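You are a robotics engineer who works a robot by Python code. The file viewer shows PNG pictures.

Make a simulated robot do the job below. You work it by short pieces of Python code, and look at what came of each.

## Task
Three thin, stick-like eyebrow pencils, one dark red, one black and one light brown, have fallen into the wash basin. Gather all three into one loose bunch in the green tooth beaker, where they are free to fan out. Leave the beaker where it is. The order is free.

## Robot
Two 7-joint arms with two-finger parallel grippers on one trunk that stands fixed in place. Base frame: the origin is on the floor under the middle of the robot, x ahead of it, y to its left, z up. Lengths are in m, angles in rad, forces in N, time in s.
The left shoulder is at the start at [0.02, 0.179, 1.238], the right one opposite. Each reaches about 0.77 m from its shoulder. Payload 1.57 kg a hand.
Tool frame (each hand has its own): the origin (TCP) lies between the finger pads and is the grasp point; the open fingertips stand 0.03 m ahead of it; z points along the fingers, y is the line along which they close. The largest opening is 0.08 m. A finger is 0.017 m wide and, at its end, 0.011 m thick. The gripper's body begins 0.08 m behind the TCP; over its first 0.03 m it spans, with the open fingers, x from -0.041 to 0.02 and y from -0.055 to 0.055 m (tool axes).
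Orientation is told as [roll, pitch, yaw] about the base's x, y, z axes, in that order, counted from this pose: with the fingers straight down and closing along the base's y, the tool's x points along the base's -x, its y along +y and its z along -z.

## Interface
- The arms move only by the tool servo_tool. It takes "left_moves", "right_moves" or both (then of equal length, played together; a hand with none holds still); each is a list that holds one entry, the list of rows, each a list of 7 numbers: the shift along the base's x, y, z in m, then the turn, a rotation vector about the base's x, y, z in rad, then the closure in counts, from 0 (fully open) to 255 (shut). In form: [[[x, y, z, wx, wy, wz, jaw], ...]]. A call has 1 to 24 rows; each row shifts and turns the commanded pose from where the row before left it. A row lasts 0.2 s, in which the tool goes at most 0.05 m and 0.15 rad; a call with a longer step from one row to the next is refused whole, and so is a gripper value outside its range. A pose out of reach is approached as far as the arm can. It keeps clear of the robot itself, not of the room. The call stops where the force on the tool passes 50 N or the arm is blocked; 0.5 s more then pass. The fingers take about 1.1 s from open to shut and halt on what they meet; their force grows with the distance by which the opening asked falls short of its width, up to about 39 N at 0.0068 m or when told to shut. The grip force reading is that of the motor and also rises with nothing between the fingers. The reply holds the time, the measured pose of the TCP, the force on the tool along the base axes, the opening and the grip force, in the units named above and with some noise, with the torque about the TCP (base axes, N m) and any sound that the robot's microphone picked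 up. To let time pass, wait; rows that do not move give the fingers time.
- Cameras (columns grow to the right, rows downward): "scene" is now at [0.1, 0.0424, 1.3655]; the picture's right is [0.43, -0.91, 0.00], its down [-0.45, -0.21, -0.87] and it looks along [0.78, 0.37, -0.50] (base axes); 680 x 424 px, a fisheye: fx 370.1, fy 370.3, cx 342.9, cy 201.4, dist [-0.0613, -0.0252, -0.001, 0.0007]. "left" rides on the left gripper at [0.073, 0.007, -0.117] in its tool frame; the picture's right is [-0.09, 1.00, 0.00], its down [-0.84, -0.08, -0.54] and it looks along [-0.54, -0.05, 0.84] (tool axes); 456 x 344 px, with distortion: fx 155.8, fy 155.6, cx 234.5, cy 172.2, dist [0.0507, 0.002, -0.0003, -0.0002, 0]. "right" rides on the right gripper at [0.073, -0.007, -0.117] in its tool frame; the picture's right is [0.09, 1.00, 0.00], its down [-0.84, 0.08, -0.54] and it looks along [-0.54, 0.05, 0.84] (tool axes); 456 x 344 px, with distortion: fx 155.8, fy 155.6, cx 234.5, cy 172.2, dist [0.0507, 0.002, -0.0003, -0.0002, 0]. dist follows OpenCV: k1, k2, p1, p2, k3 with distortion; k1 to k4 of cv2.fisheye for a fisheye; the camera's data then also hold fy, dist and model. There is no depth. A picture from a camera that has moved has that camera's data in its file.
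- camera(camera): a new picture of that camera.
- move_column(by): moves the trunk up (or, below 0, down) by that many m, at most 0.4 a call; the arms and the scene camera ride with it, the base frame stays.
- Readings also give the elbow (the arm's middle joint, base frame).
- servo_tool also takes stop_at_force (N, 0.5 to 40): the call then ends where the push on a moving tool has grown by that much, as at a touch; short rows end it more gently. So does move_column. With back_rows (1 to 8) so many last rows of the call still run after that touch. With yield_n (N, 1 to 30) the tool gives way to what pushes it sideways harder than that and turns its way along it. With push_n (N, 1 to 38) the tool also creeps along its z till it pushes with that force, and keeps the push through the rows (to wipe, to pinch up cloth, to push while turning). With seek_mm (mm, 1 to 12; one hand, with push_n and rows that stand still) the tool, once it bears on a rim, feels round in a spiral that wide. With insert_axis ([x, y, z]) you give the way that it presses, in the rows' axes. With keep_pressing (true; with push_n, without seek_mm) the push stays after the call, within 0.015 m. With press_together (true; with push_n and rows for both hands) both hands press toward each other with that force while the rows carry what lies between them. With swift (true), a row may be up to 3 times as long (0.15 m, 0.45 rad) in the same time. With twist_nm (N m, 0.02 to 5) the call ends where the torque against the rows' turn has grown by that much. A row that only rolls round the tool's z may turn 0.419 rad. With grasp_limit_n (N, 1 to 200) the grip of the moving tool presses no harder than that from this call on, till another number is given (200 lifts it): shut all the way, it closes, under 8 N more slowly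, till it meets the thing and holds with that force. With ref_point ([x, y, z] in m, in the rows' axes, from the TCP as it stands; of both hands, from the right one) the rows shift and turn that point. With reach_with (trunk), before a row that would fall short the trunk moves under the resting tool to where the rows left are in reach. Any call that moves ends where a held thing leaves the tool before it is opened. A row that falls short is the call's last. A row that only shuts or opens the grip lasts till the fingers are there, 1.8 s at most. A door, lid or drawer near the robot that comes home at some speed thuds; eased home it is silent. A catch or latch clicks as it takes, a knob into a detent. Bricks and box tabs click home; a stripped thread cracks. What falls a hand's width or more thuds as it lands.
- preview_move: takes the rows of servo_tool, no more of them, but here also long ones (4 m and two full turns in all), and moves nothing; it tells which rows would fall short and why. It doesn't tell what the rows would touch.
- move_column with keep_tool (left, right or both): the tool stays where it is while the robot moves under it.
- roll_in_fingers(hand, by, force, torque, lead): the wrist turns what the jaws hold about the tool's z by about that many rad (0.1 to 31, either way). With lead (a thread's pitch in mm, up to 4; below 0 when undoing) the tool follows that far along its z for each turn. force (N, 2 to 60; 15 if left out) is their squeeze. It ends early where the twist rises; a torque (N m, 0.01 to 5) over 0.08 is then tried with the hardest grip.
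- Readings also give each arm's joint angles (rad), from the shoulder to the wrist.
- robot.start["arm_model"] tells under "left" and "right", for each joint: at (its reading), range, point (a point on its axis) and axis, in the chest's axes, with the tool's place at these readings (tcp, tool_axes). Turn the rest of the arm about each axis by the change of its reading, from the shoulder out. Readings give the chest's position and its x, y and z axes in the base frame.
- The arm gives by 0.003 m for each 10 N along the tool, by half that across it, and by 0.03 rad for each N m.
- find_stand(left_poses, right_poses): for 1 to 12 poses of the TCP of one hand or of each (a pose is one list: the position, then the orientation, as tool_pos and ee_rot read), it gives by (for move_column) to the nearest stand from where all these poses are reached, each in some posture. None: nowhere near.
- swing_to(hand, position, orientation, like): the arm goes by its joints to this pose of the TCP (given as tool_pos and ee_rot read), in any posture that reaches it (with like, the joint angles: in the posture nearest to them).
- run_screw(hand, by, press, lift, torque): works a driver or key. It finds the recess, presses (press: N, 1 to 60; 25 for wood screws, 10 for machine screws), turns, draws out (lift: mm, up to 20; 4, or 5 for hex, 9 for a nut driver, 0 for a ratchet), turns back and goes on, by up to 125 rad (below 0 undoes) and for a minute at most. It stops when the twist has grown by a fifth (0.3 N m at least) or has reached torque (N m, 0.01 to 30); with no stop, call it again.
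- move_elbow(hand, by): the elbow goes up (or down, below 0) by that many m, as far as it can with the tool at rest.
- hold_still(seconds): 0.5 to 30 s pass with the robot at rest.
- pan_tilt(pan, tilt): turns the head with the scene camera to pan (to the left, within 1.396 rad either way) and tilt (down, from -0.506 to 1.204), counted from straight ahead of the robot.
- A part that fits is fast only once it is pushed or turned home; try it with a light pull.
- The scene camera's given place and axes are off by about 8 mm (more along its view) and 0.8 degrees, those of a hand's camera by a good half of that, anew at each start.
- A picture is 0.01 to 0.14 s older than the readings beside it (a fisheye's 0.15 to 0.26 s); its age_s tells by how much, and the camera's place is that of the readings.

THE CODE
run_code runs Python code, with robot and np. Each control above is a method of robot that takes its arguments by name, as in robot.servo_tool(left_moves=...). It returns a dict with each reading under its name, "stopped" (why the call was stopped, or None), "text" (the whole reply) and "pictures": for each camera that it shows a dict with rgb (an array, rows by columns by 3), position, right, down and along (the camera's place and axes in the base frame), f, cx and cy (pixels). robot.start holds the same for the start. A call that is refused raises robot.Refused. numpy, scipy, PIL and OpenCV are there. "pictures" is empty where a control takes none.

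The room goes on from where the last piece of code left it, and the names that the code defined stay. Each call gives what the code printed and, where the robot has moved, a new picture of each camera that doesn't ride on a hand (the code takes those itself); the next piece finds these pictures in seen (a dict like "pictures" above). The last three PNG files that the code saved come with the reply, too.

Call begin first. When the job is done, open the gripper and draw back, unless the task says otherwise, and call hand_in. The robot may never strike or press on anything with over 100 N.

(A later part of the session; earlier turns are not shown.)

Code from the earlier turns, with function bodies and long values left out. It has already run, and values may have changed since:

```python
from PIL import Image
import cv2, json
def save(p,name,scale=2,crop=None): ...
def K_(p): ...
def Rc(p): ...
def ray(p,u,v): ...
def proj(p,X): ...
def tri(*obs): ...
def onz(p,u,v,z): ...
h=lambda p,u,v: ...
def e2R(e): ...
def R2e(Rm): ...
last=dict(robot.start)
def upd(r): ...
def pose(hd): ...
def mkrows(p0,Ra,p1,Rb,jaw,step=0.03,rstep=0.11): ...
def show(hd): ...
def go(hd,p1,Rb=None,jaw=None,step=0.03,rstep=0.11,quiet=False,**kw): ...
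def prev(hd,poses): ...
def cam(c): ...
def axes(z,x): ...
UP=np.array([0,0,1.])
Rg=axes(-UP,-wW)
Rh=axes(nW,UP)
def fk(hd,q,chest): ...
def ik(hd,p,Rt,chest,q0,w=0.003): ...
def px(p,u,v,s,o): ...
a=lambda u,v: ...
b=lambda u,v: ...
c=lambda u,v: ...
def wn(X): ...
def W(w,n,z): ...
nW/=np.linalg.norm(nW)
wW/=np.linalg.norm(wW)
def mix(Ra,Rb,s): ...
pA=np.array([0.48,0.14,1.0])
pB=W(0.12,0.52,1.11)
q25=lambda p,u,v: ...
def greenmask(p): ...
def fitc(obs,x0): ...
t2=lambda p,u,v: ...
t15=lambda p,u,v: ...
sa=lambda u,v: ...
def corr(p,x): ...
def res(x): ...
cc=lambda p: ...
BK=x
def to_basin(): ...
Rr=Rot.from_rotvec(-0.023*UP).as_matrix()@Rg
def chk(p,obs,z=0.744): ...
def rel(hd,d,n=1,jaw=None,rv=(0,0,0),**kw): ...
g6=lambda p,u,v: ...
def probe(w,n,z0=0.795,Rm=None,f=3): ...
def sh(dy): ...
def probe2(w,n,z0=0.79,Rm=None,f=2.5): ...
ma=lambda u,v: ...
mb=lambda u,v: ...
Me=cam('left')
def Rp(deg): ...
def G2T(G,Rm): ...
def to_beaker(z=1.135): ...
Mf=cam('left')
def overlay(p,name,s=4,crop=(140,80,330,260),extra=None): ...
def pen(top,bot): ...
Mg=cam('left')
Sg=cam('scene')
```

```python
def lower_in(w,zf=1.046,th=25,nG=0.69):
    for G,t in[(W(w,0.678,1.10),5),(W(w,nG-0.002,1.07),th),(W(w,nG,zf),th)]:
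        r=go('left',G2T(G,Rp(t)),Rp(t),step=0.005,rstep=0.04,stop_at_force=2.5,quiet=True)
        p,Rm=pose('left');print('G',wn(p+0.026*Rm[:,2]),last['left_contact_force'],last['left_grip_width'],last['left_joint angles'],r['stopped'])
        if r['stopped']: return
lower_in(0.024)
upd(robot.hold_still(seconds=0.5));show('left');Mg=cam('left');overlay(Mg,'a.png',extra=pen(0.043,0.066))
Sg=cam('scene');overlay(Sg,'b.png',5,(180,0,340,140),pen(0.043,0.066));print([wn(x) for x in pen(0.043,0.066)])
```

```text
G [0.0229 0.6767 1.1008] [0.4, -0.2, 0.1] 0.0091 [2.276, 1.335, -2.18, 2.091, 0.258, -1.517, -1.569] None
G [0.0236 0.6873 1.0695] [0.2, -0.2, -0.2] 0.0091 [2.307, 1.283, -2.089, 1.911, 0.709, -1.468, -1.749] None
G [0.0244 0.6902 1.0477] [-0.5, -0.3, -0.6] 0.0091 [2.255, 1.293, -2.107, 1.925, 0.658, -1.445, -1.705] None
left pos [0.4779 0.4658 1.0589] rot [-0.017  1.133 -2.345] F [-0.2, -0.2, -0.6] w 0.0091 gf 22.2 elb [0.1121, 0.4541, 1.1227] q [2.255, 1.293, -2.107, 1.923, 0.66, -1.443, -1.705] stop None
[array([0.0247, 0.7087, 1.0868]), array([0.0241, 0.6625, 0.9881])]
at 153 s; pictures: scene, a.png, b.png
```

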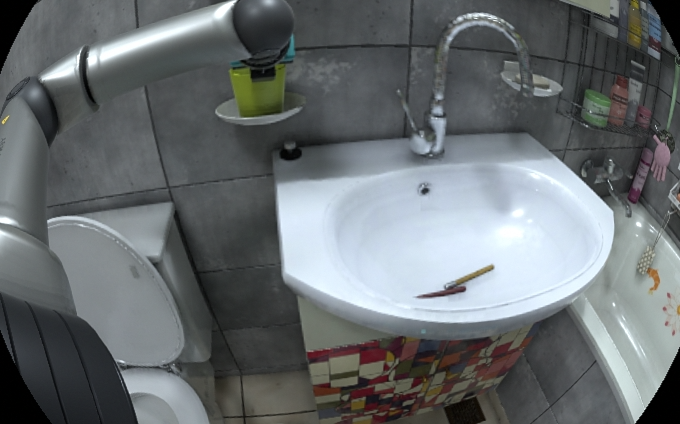

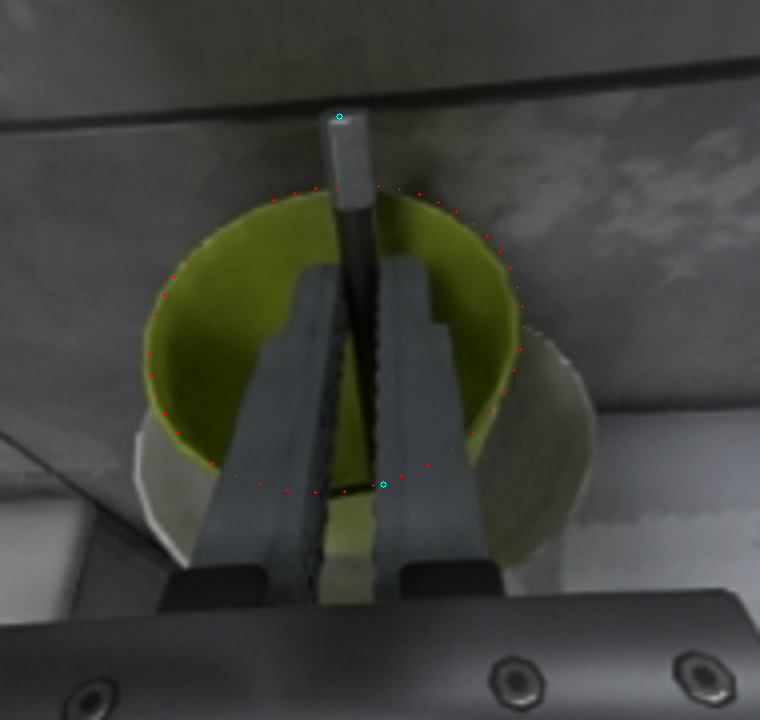

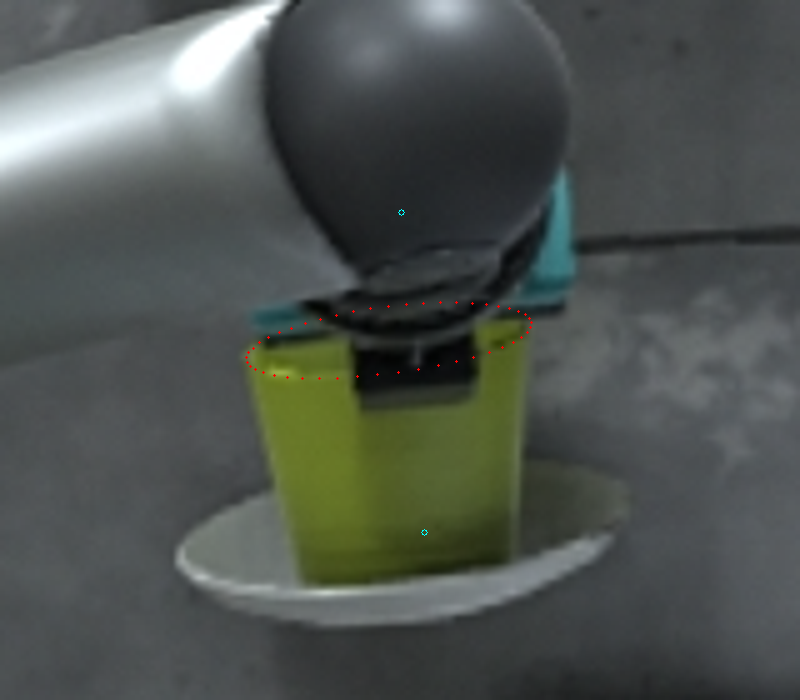

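```python
rel('left',[0,0,-0.004],4,stop_at_force=2)
r=rel('left',[0,0,0],1,jaw=195);print([l for l in r['text'].split('\n') if 'sound' in l or 'hear' in l])
upd(robot.hold_still(seconds=1.0));show('left');Mh=cam('left');overlay(Mh,'a.png')
```

```text
[0.0261 0.6664 1.0542] F [-1.0, -0.1, 0.5] w 0.0091 gf 21.6 stop None []
[0.0248 0.6671 1.0535] F [-0.2, 0.4, 0.7] w 0.0187 gf 0.1 stop None []
[]
left pos [0.4782 0.4657 1.0535] rot [-0.015  1.133 -2.343] F [-0.5, 0.4, 0.0] w 0.0187 gf 0.0 elb [0.1096, 0.4529, 1.1237] q [2.248, 1.297, -2.108, 1.927, 0.653, -1.44, -1.698] stop None
at 155 s; pictures: scene, a.png
```

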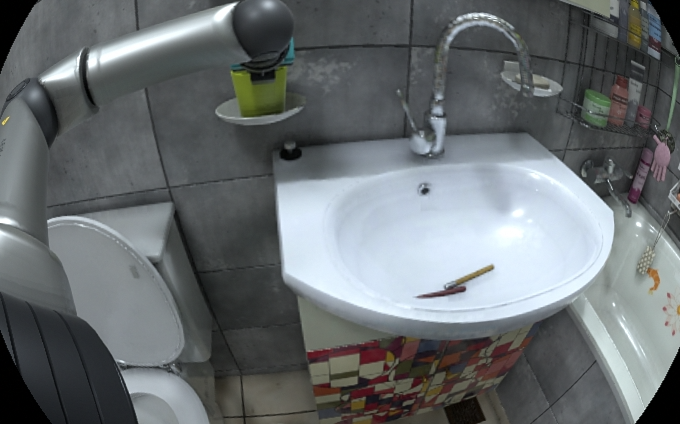

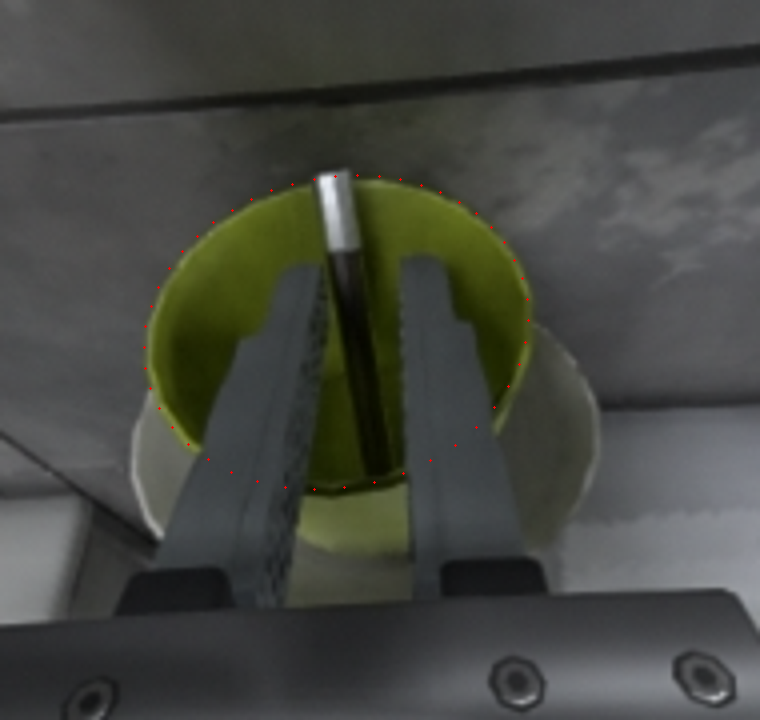

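```python
def withdraw():
    p,Rm=pose('left');G=p+0.026*Rm[:,2];w=G@wW
    for G,t in[(W(w,0.672,1.075),20),(W(w+0.005,0.63,1.11),5)]:
        r=go('left',G2T(G,Rp(t)),Rp(t),step=0.01,rstep=0.06,stop_at_force=3,quiet=True)
        if r['stopped']: return False
    return True
if withdraw():
    go('left',W(0.04,0.565,1.125),Rh,jaw=60);upd(robot.hold_still(seconds=0.6));Mi=cam('left');overlay(Mi,'a.png',5,(170,120,310,240))
    go('left',pB,Rh,quiet=True);go('left',pA,Rg)
    go('left',W(0.28,0.44,0.83),Rg);upd(robot.hold_still(seconds=0.5));Mj=cam('left');save(Mj,'b.png',6,(160,50,320,210))
```

```text
left pos [0.419  0.3817 1.1243] rot [-2.277  1.566  1.672] F [0.6, -0.2, 0.3] w 0.0611 gf 0.1 elb [0.118, 0.4491, 1.1312] q [2.236, 1.264, -2.08, 2.37, 0.236, -1.859, -1.529] stop None
left pos [0.4818 0.1417 1.0018] rot [-0.002  0.001 -0.763] F [-0.2, -0.2, 0.0] w 0.0611 gf 0.1 elb [0.2651, 0.2982, 1.1813] q [2.035, 0.508, -1.866, 1.269, 1.976, -1.641, -0.047] stop None
left pos [0.506  0.1254 0.8292] rot [ 0.    -0.005 -0.764] F [-1.2, -0.6, 0.5] w 0.0611 gf 0.1 elb [0.2922, 0.2823, 1.0994] q [1.71, 0.449, -1.951, 1.241, 1.798, -1.309, -0.024] stop None
at 169 s; pictures: scene, a.png, b.png
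```

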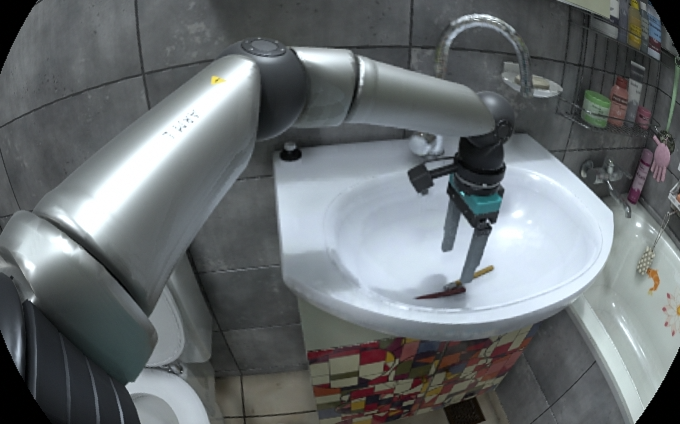

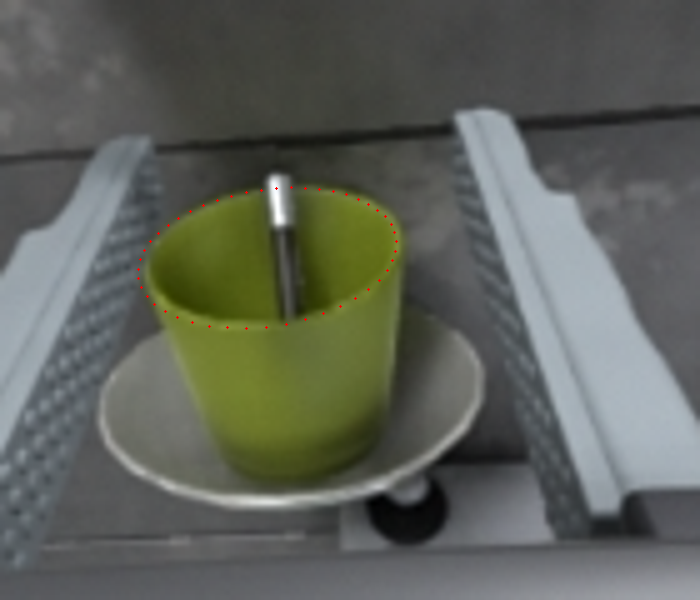

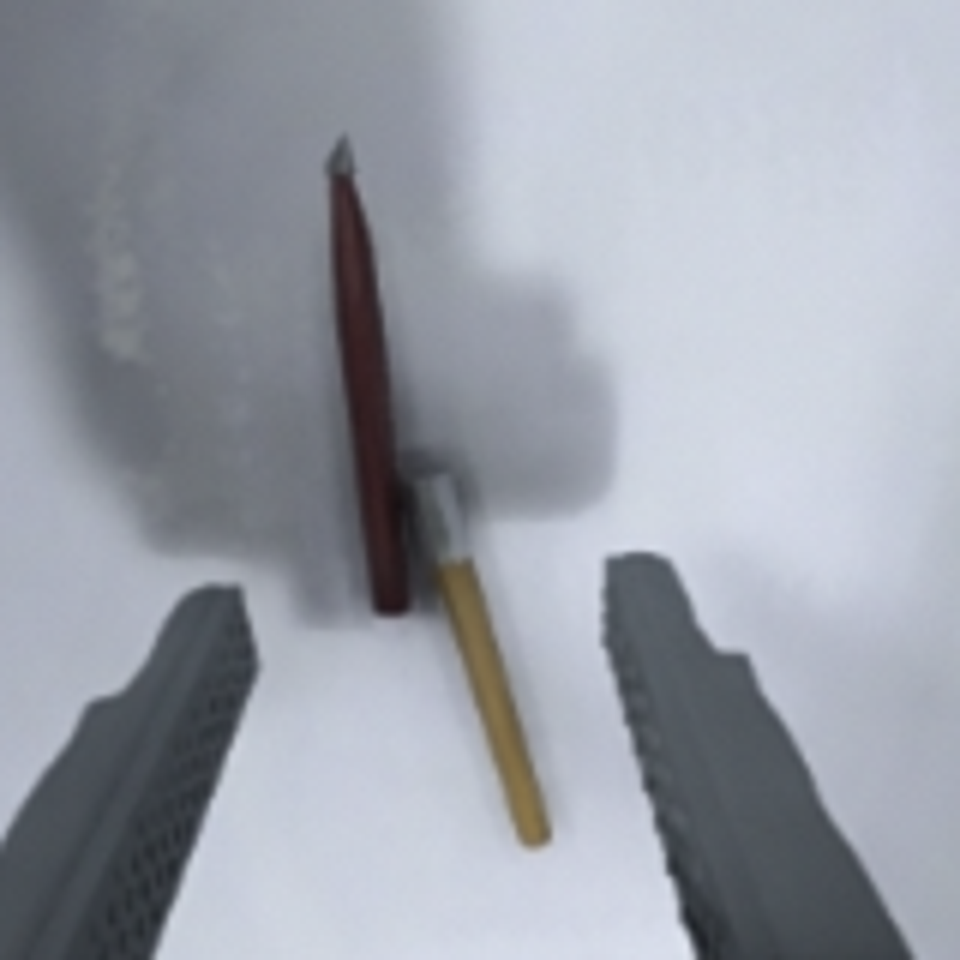

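```python
def flat(p,obs,s=6,off=(160,50),z=0.745):
    o={}
    for nm,(u,v) in obs.items():
        _,u,v=px(p,u,v,s,off);o[nm]=onz(cc(p),u,v,z);print(nm,wn(o[nm]))
    return o
o=flat(Mj,{'red tip':(344,134),'red band':(342,176),'red end':(392,612),'brn tip':(431,474),'brn band':(456,562),'brn end':(536,843)})
d=o['brn end']-o['brn tip'];Lb_=np.linalg.norm(d);d/=Lb_;gb=o['brn tip']+0.048*d;print(Lb_,wn(gb),wn(d))
Rb_=axes(-UP,-d)
prev('left',[(np.r_[gb[:2],0.8],Rb_),(np.r_[gb[:2],0.768],Rb_)])
rel('left',[0,0,0],1,jaw=200);upd(robot.hold_still(seconds=1.5))
go('left',np.r_[gb[:2],0.81],Rb_,step=0.015)
go('left',np.r_[gb[:2],0.786],Rb_,step=0.01);upd(robot.hold_still(seconds=0.6));print(wn(last['left_tool_pos']),last['left_grip_width'])
Mk=cam('left');save(Mk,'a.png',6,(170,70,300,210))
```

```text
red tip [0.2123 0.4306 0.745 ]
red band [0.2185 0.4292 0.745 ]
red end [0.3063 0.427  0.745 ]
brn tip [0.2742 0.4397 0.745 ]
brn band [0.295  0.4433 0.745 ]
brn end [0.3809 0.4581 0.745 ]
0.10828144214522596 [0.3215 0.4479 0.745 ] [0.9854 0.1701 0.    ]
2 every row is in reach
[0.2799 0.44   0.8292] F [0.8, 0.5, 0.0] w 0.0187 gf 0.0 stop None []
left pos [0.541  0.1026 0.8091] rot [-0.004  0.001 -0.59 ] F [0.4, 0.1, 0.6] w 0.0176 gf 0.1 elb [0.3089, 0.2273, 1.0758] q [1.613, 0.255, -1.923, 0.883, 1.827, -1.337, -0.002] stop None
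left pos [0.5408 0.1027 0.7858] rot [ 0.006 -0.001 -0.592] F [0.2, -0.8, -0.1] w 0.0176 gf 0.1 elb [0.3122, 0.2211, 1.061] q [1.566, 0.243, -1.927, 0.86, 1.799, -1.299, -0.003] stop None
[0.3208 0.447  0.7858] 0.0176
at 176 s; pictures: scene, a.png
```

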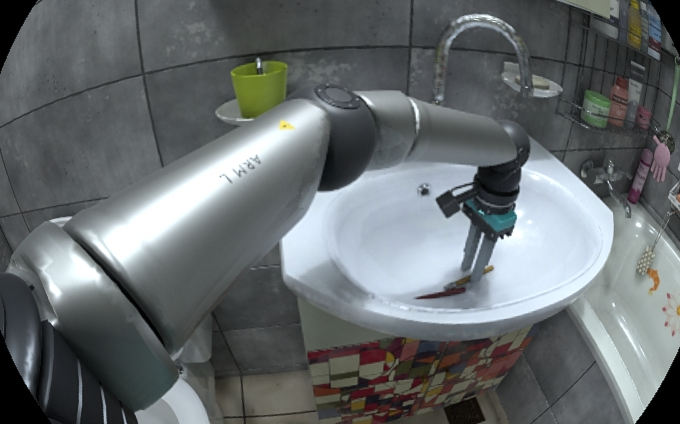

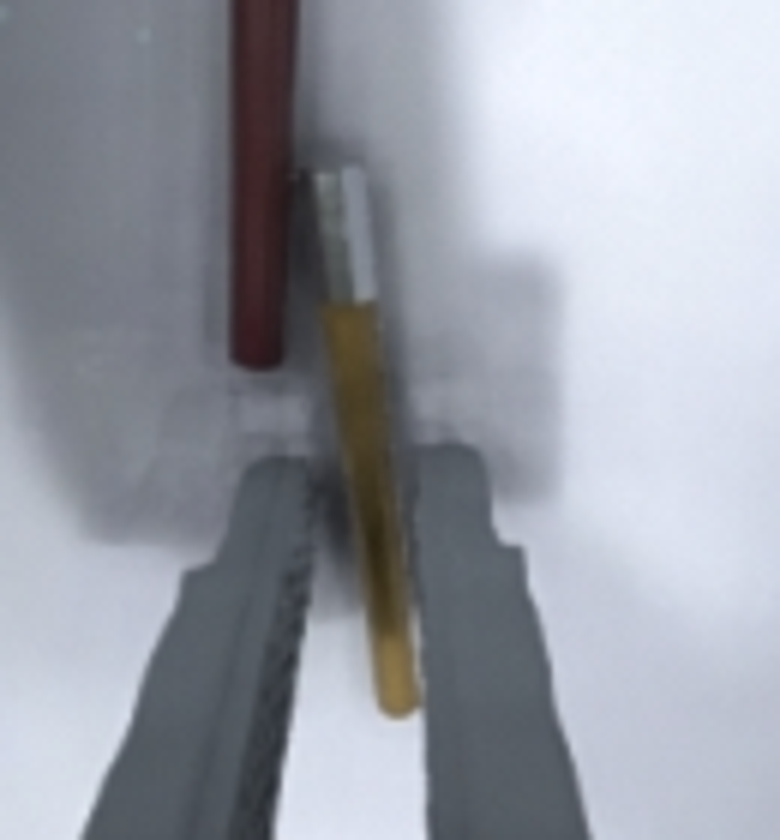

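```python
rel('left',-0.002*d+0.0005*nW)
r=rel('left',[0,0,-0.022],18,stop_at_force=2.5)
save(cam('left'),'a.png',6,(170,70,300,210))
if last['left_tool_pos'][2]<0.7725:
    rel('left',[0,0,0.0007])
    rel('left',[0,0,0],1,jaw=255,grasp_limit_n=12)
    upd(robot.hold_still(seconds=0.6));show('left')
    if last['left_grip_width']>0.003:
        rel('left',[0,0,0.012],4); rel('left',[0,0,0.04],4)
    Me=cam('left');save(Me,'b.png',6,(170,70,300,210));save(cam('scene'),'c.png',6,(370,200,530,320))
```

```text
[0.3196 0.4473 0.7865] F [-0.3, 0.2, -0.2] w 0.0176 gf 0.0 stop None []
[0.3195 0.4475 0.7702] F [-0.1, -0.1, -0.3] w 0.0176 gf 0.1 stop stopped in row 16 (left hand): the force on the tool changed by as much as was asked; the commanded pose now lies on the row's line, as far along as the tool got []
[0.3195 0.4475 0.7702] F [-0.3, -0.3, 0.3] w 0.0176 gf 0.1 stop None []
[0.3189 0.4483 0.7718] F [1.2, -0.2, -0.6] w 0.0087 gf 25.4 stop None []
left pos [0.5401 0.1045 0.7718] rot [ 0.004 -0.001 -0.592] F [-0.8, 0.8, -0.4] w 0.0086 gf 24.3 elb [0.308, 0.2234, 1.0534] q [1.534, 0.243, -1.923, 0.852, 1.782, -1.276, -0.005] stop None
[0.3199 0.4488 0.7816] F [0.1, -0.1, 0.2] w 0.0086 gf 24.8 stop None []
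[0.3193 0.4471 0.8231] F [0.1, 0.2, -0.1] w 0.0086 gf 24.3 stop None []
at 185 s; pictures: scene, a.png, b.png, c.png
```

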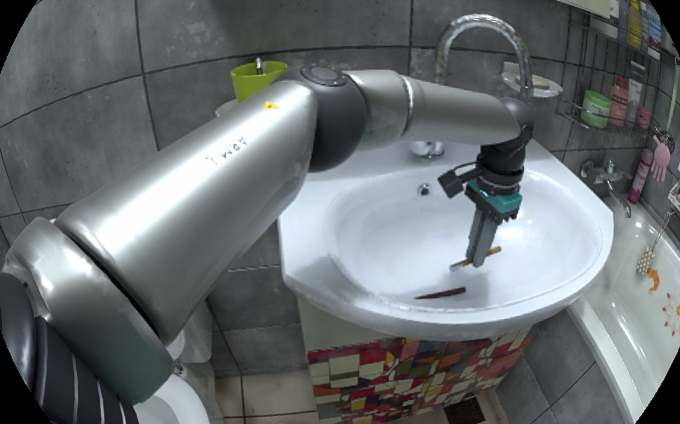

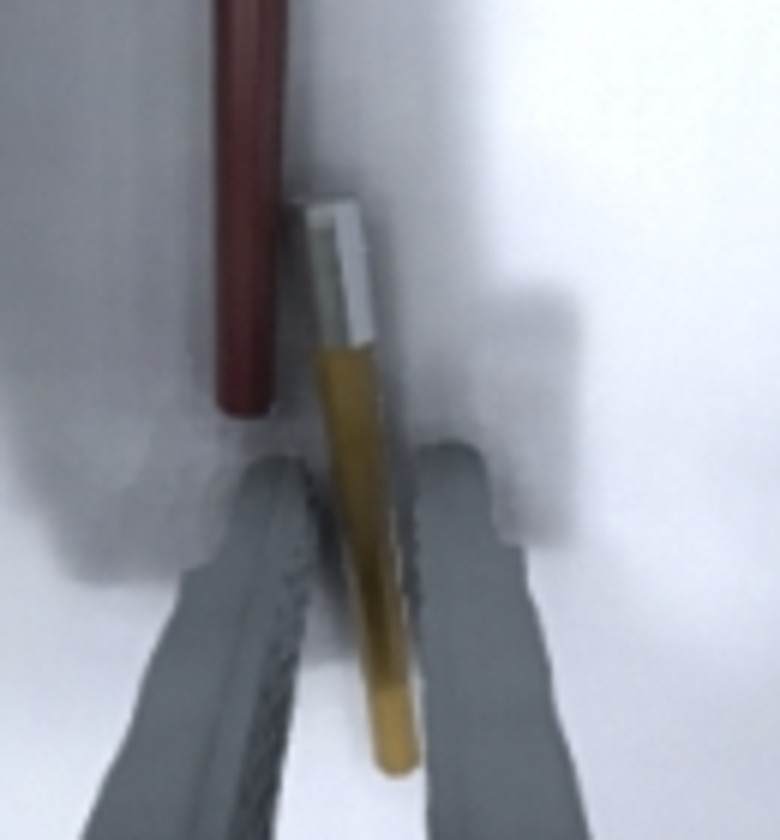

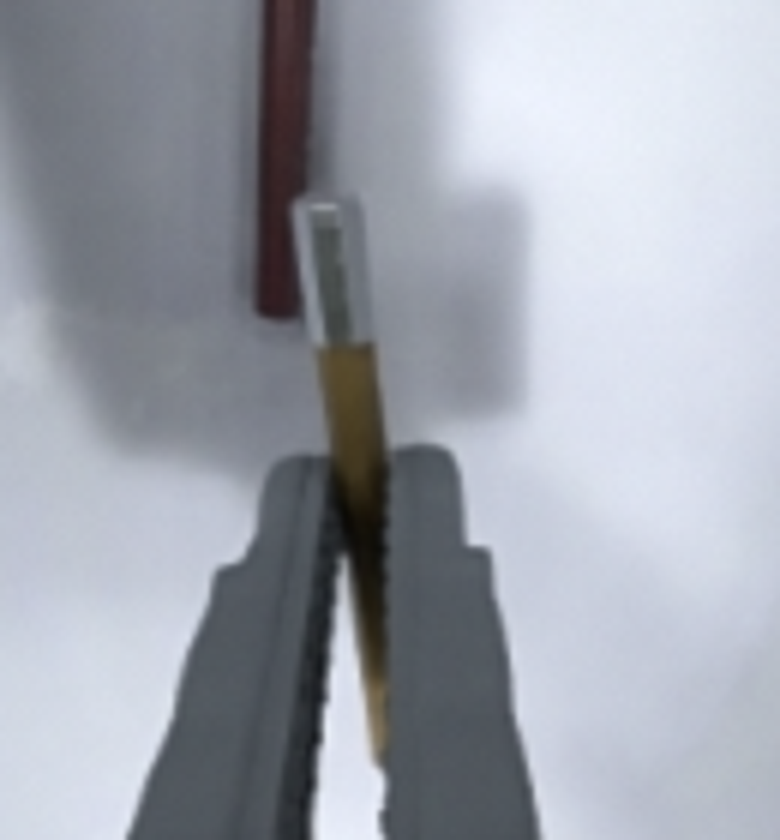

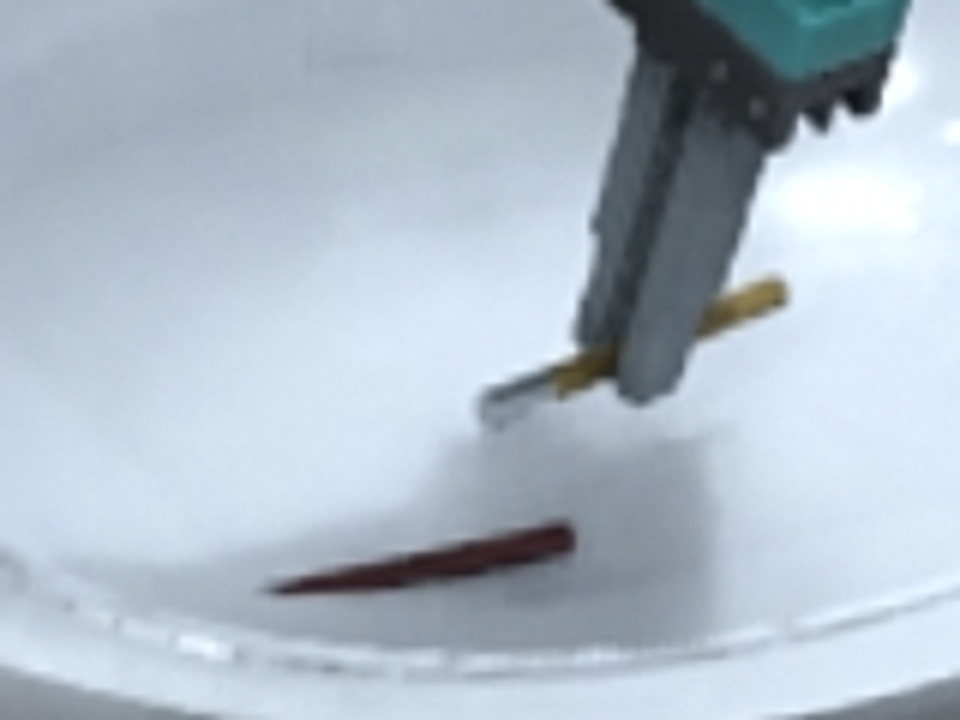

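```python
go('left',W(0.28,0.44,0.9),Rg,step=0.02,quiet=True)
to_beaker()
r=go('left',G2T(W(0.011,0.675,1.135),Rh),Rh,step=0.012,stop_at_force=4)
upd(robot.hold_still(seconds=0.5));Mg=cam('left');overlay(Mg,'a.png',extra=pen(0.047,0.061));print([wn(x) for x in pen(0.047,0.061)])
```

```text
left pos [0.4797 0.1401 1.0007] rot [-0.004  0.002 -0.758] F [0.2, 0.0, 0.8] w 0.0086 gf 24.6 elb [0.266, 0.2968, 1.1766] q [1.983, 0.522, -1.789, 1.286, 1.916, -1.667, -0.017] stop None
left pos [0.4466 0.2928 1.1109] rot [-1.625  1.57   2.317] F [-0.1, 0.2, -0.8] w 0.0086 gf 25.2 elb [0.1796, 0.3242, 1.262] q [2.56, 0.588, -2.567, 2.274, 0.723, -1.826, -0.89] stop None
left pos [0.4203 0.3826 1.135 ] rot [-0.282  1.565 -2.614] F [0.1, -0.4, 0.4] w 0.0086 gf 25.1 elb [0.1035, 0.4336, 1.1909] q [2.709, 1.101, -2.58, 2.351, 0.417, -1.768, -1.328] stop None
left pos [0.4543 0.4621 1.1343] rot [2.458 1.568 0.129] F [0.0, -0.2, -0.6] w 0.0086 gf 24.9 elb [0.0833, 0.4589, 1.1218] q [2.506, 1.354, -2.367, 2.119, 0.215, -1.504, -1.587] stop None
[array([0.01  , 0.6736, 1.1812]), array([0.0101, 0.6739, 1.0732])]
at 198 s; pictures: scene, a.png
```

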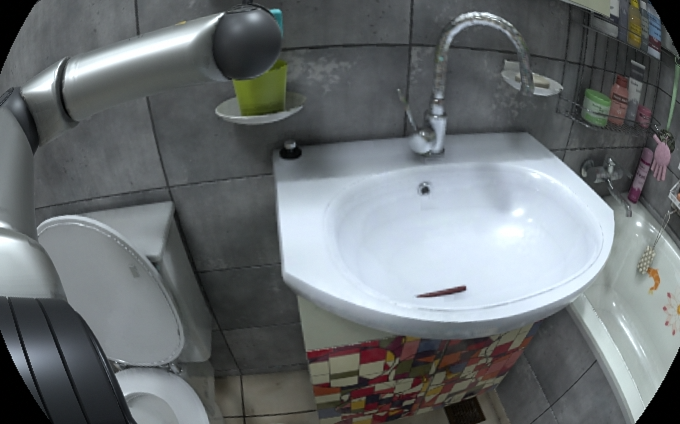

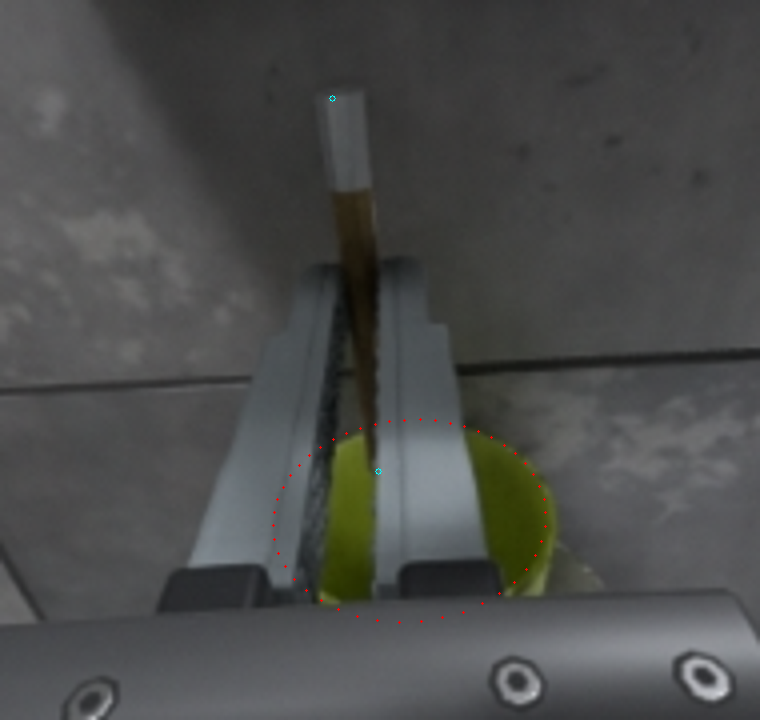

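```python
lower_in(0.012,zf=1.045,th=25,nG=0.688)
upd(robot.hold_still(seconds=0.5));show('left');Mg=cam('left');overlay(Mg,'a.png',extra=pen(0.047,0.061));print([wn(x) for x in pen(0.047,0.061)])
```

```text
G [0.0114 0.6781 1.1013] [-0.7, 0.6, -0.3] 0.0086 [2.292, 1.381, -2.162, 2.103, 0.255, -1.501, -1.618] None
G [0.013  0.6859 1.0691] [-0.3, -0.7, -0.5] 0.0086 [2.325, 1.33, -2.075, 1.936, 0.703, -1.47, -1.791] None
G [0.0099 0.6876 1.0457] [0.3, 0.9, -0.5] 0.0086 [2.276, 1.354, -2.093, 1.957, 0.654, -1.442, -1.745] None
left pos [0.4652 0.4741 1.0566] rot [ 0.007  1.133 -2.33 ] F [-0.1, -0.7, -0.6] w 0.0086 gf 25.0 elb [0.0942, 0.4589, 1.1121] q [2.276, 1.354, -2.093, 1.957, 0.654, -1.442, -1.745] stop None
[array([0.0098, 0.7076, 1.0881]), array([0.0099, 0.6618, 0.9903])]
at 205 s; pictures: scene, a.png
```

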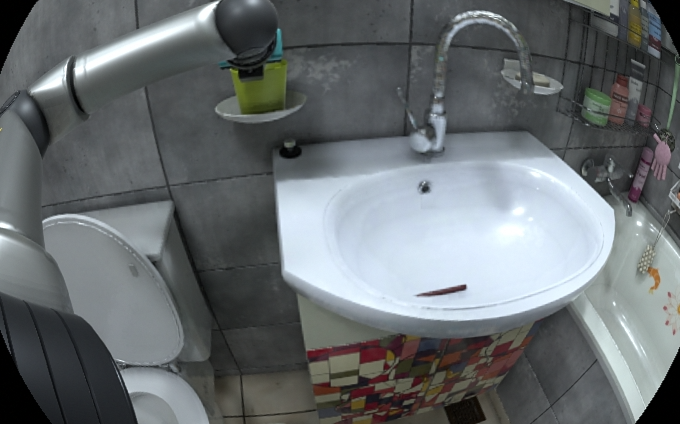

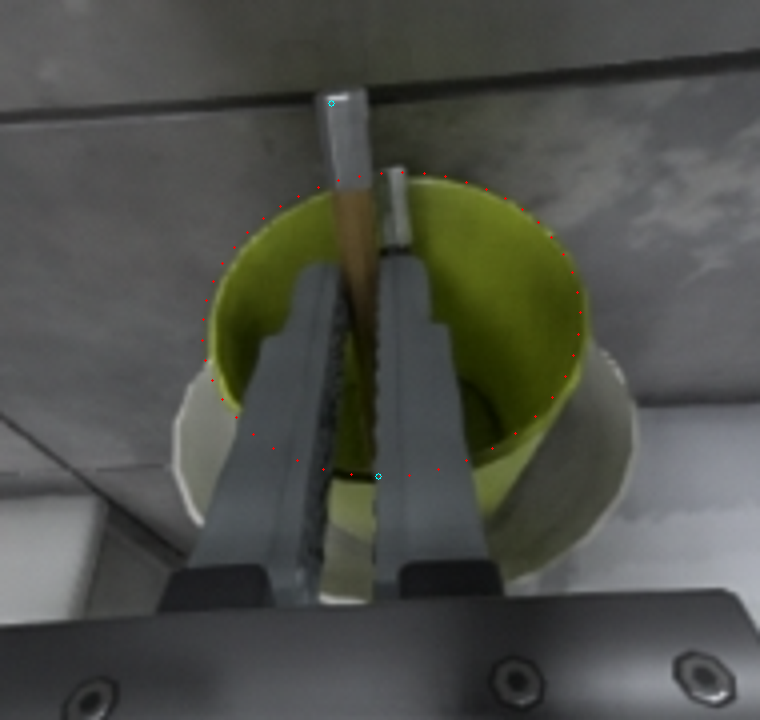

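```python
rel('left',[0,0,-0.002],2,stop_at_force=2)
r=rel('left',[0,0,0],1,jaw=200);print([l for l in r['text'].split('\n') if 'sound' in l or 'hear' in l])
upd(robot.hold_still(seconds=1.0));show('left');Mh=cam('left');overlay(Mh,'a.png')
```

```text
[0.0102 0.6638 1.0554] F [0.2, 0.1, 0.0] w 0.0086 gf 24.3 stop None []
[0.0106 0.6636 1.0556] F [-0.1, 0.4, -0.3] w 0.0173 gf 0.0 stop None []
[]
left pos [0.4654 0.4732 1.0555] rot [ 0.006  1.133 -2.324] F [0.6, -0.4, 0.3] w 0.0173 gf 0.1 elb [0.0985, 0.4584, 1.1131] q [2.271, 1.346, -2.094, 1.955, 0.651, -1.449, -1.733] stop None
at 207 s; pictures: scene, a.png
```

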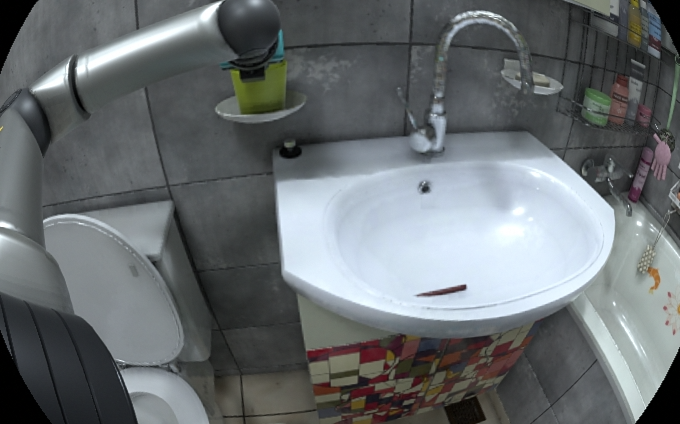

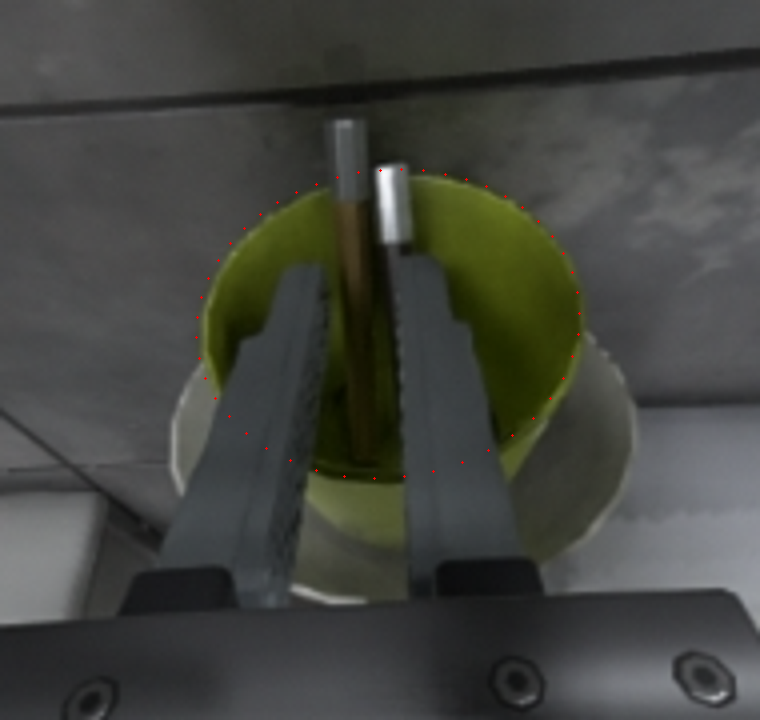

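```python
if withdraw():
    go('left',W(0.04,0.565,1.125),Rh,jaw=60);upd(robot.hold_still(seconds=0.6));Mi=cam('left');overlay(Mi,'a.png',5,(170,120,310,240))
    go('left',pB,Rh,quiet=True);go('left',pA,Rg,jaw=203)
    go('left',W(0.258,0.4285,0.85),Rr)
    go('left',W(0.258,0.4285,0.80),Rr,step=0.015);upd(robot.hold_still(seconds=0.5));Mj=cam('left');save(Mj,'b.png',6,(170,70,300,210));print(last['left_grip_width'])
```

```text
left pos [0.4204 0.3824 1.1258] rot [-2.999  1.567  0.952] F [-0.7, 0.2, -0.9] w 0.0614 gf 0.1 elb [0.1149, 0.4487, 1.127] q [2.285, 1.251, -2.119, 2.358, 0.257, -1.854, -1.52] stop None
left pos [0.4789 0.1381 1.    ] rot [ 0.    -0.008 -0.766] F [1.0, 0.7, 0.0] w 0.0164 gf 0.1 elb [0.2597, 0.3015, 1.1824] q [2.042, 0.517, -1.866, 1.297, 1.976, -1.627, -0.033] stop None
left pos [0.4833 0.1329 0.8481] rot [ 0.002  0.004 -0.783] F [0.0, 0.0, 0.1] w 0.0164 gf 0.0 elb [0.2807, 0.3004, 1.1188] q [1.805, 0.52, -1.979, 1.395, 1.826, -1.33, 0.019] stop None
left pos [0.4822 0.133  0.7997] rot [ 0.002  0.004 -0.782] F [0.7, -0.1, 0.1] w 0.0164 gf 0.1 elb [0.2839, 0.2979, 1.0901] q [1.707, 0.511, -1.995, 1.382, 1.761, -1.25, 0.031] stop None
0.0164
at 222 s; pictures: scene, a.png, b.png
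```

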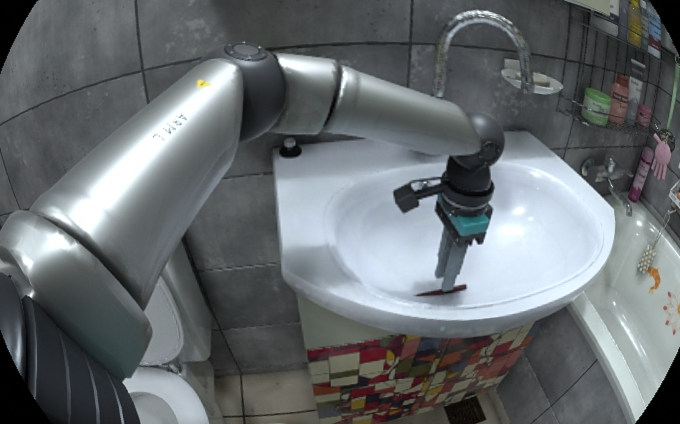

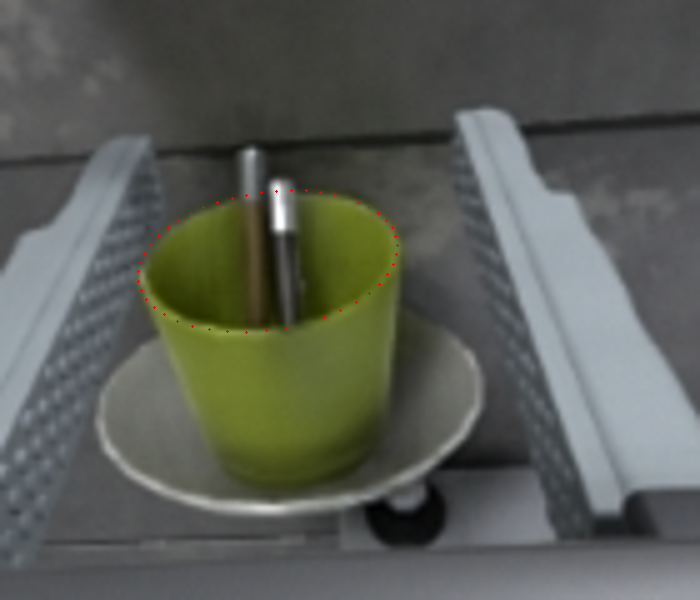

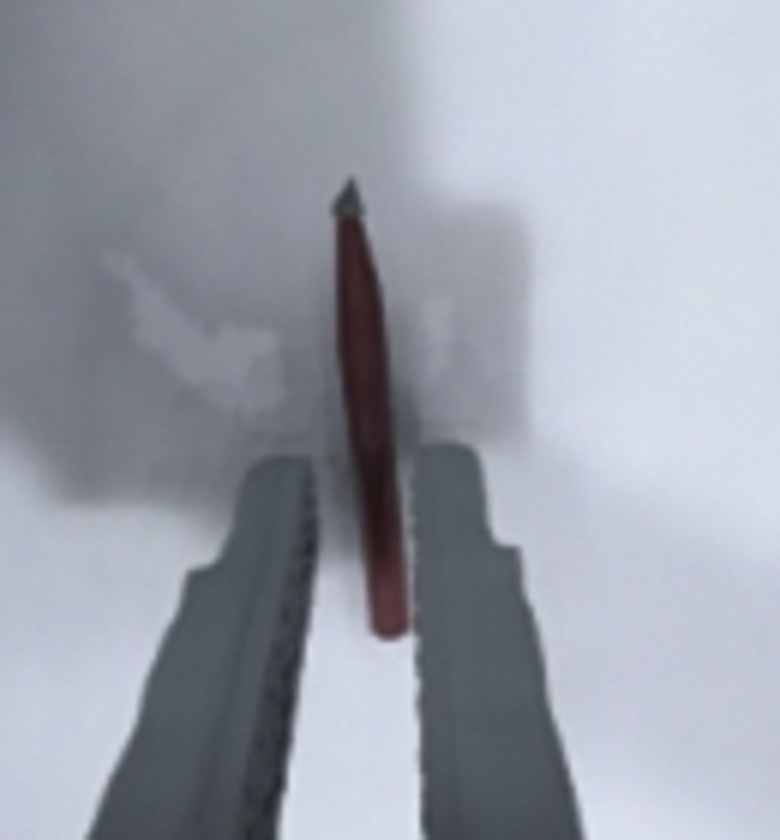

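```python
o=flat(Mj,{'red tip':(352,176),'red band':(349,217),'red end':(389,636)},6,(170,70))
go('left',W(0.258,0.4295,0.786),Rr,step=0.01,quiet=True)
r=rel('left',[0,0,-0.022],18,stop_at_force=2.5)
save(cam('left'),'a.png',6,(170,70,300,210))
```

```text
red tip [0.2106 0.4327 0.745 ]
red band [0.2168 0.4313 0.745 ]
red end [0.3045 0.4283 0.745 ]
[0.2586 0.4288 0.78  ] F [0.0, -0.1, 0.9] w 0.0164 gf 0.0 stop stopped in row 9 (left hand): the force on the tool changed by as much as was asked; the commanded pose now lies on the row's line, as far along as the tool got []
at 225 s; pictures: scene, a.png
```

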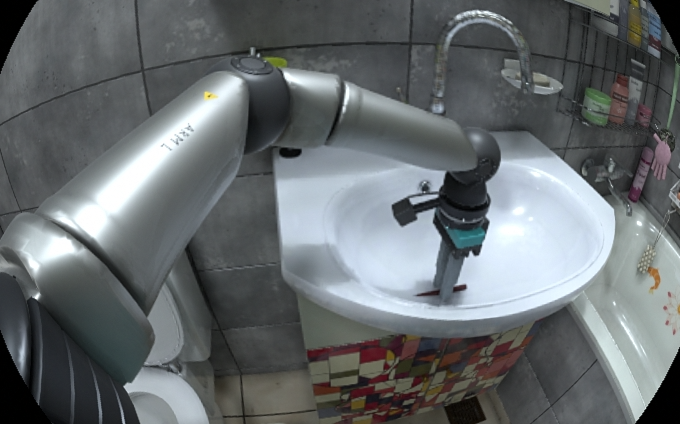

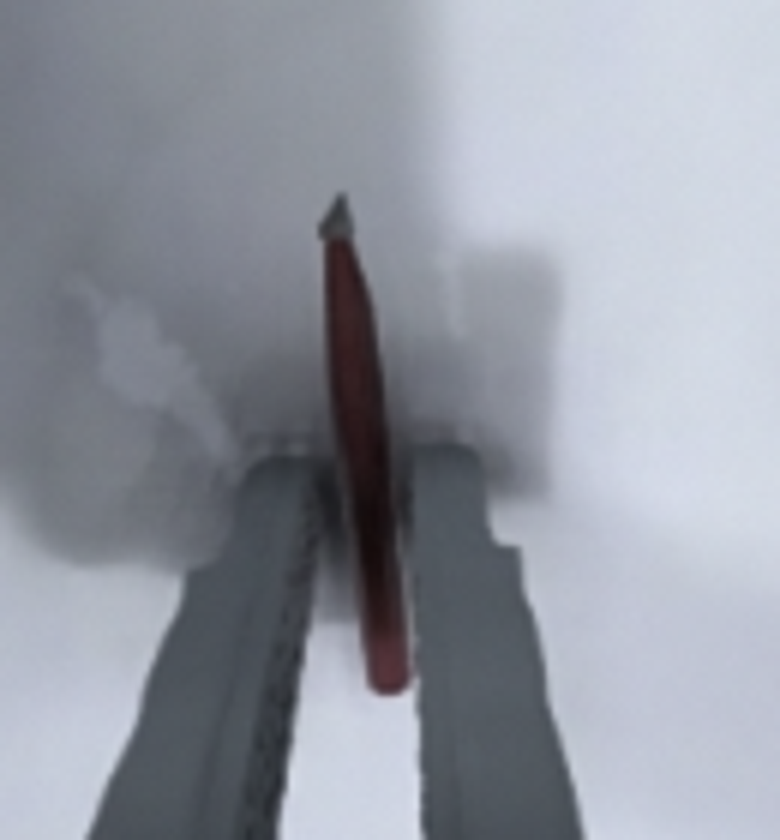

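```python
rel('left',[0,0,0.006],2)
go('left',W(0.299,0.4310,0.786),Rr,step=0.01,quiet=True);upd(robot.hold_still(seconds=0.5));print(wn(last['left_tool_pos']))
save(cam('left'),'a.png',6,(170,70,300,210))
r=rel('left',[0,0,-0.022],18,stop_at_force=2.5)
save(cam('left'),'b.png',6,(170,70,300,210))
```

```text
[0.2576 0.4303 0.7847] F [0.4, 1.0, -1.3] w 0.0164 gf 0.1 stop None []
[0.2985 0.4291 0.7866]
[0.3004 0.4298 0.7705] F [0.3, 0.6, -0.3] w 0.0164 gf 0.0 stop stopped in row 16 (left hand): the force on the tool changed by as much as was asked; the commanded pose now lies on the row's line, as far along as the tool got []
at 231 s; pictures: scene, a.png, b.png
```

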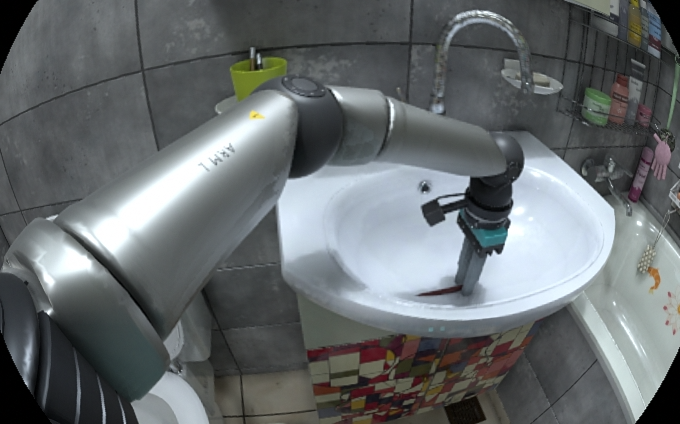

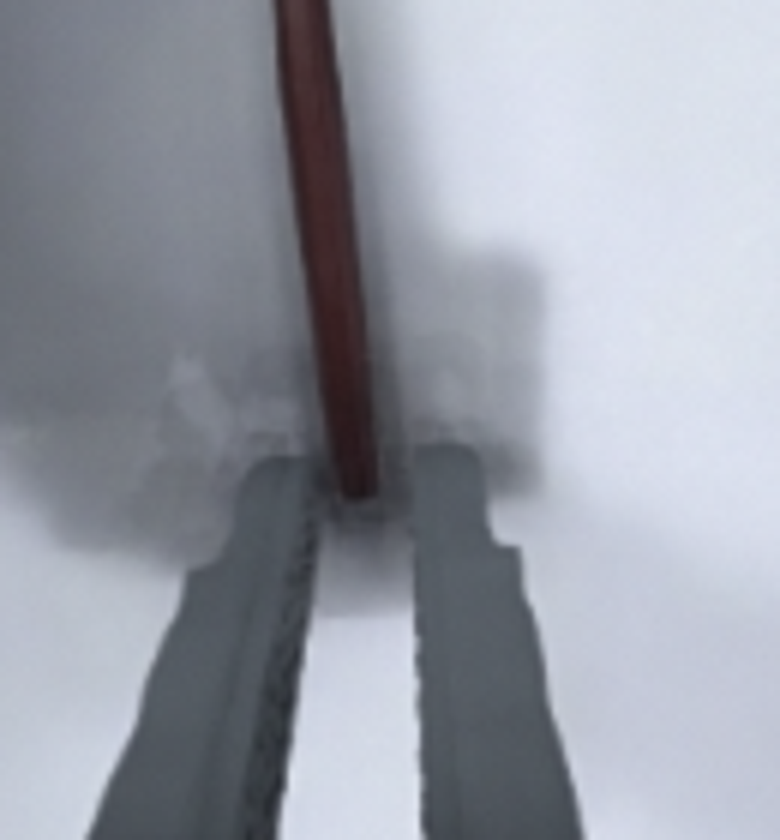

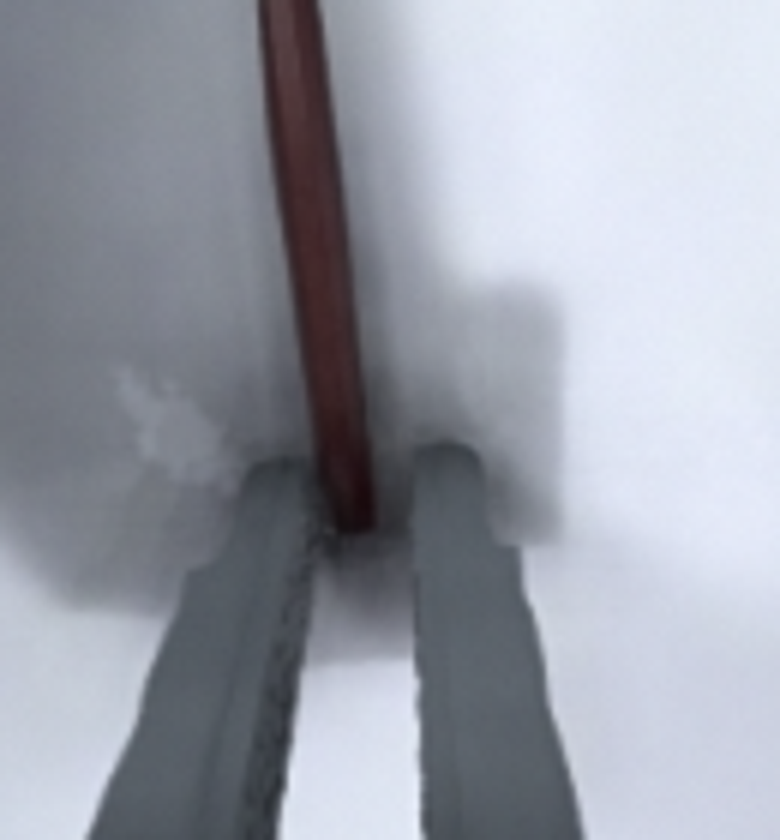

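```python
rel('left',[0,0,0.0007])
rel('left',[0,0,0],1,jaw=255,grasp_limit_n=12)
upd(robot.hold_still(seconds=0.6));show('left')
if last['left_grip_width']>0.003:
    rel('left',[0,0,0.012],4)
    rel('left',W(0.028,0.024,0),5)
save(cam('left'),'a.png',5,(160,30,310,190));save(cam('scene'),'c.png',6,(370,200,530,320))
```

```text
[0.3004 0.4298 0.7705] F [0.0, -1.0, -0.1] w 0.0164 gf 0.1 stop None []
[0.3012 0.4295 0.7696] F [0.3, 0.3, 1.2] w 0.0089 gf 22.9 stop None []
left pos [0.5143 0.1031 0.7695] rot [ 0.    -0.003 -0.783] F [-0.9, -0.2, 0.7] w 0.0089 gf 22.8 elb [0.3027, 0.2533, 1.0586] q [1.587, 0.347, -1.944, 1.103, 1.758, -1.248, -0.061] stop None
[0.3003 0.4295 0.7827] F [1.7, -0.7, -0.4] w 0.0088 gf 22.9 stop None []
[0.328  0.4532 0.7827] F [-0.2, -0.3, -0.4] w 0.0088 gf 23.0 stop None []
at 236 s; pictures: scene, a.png, c.png
```

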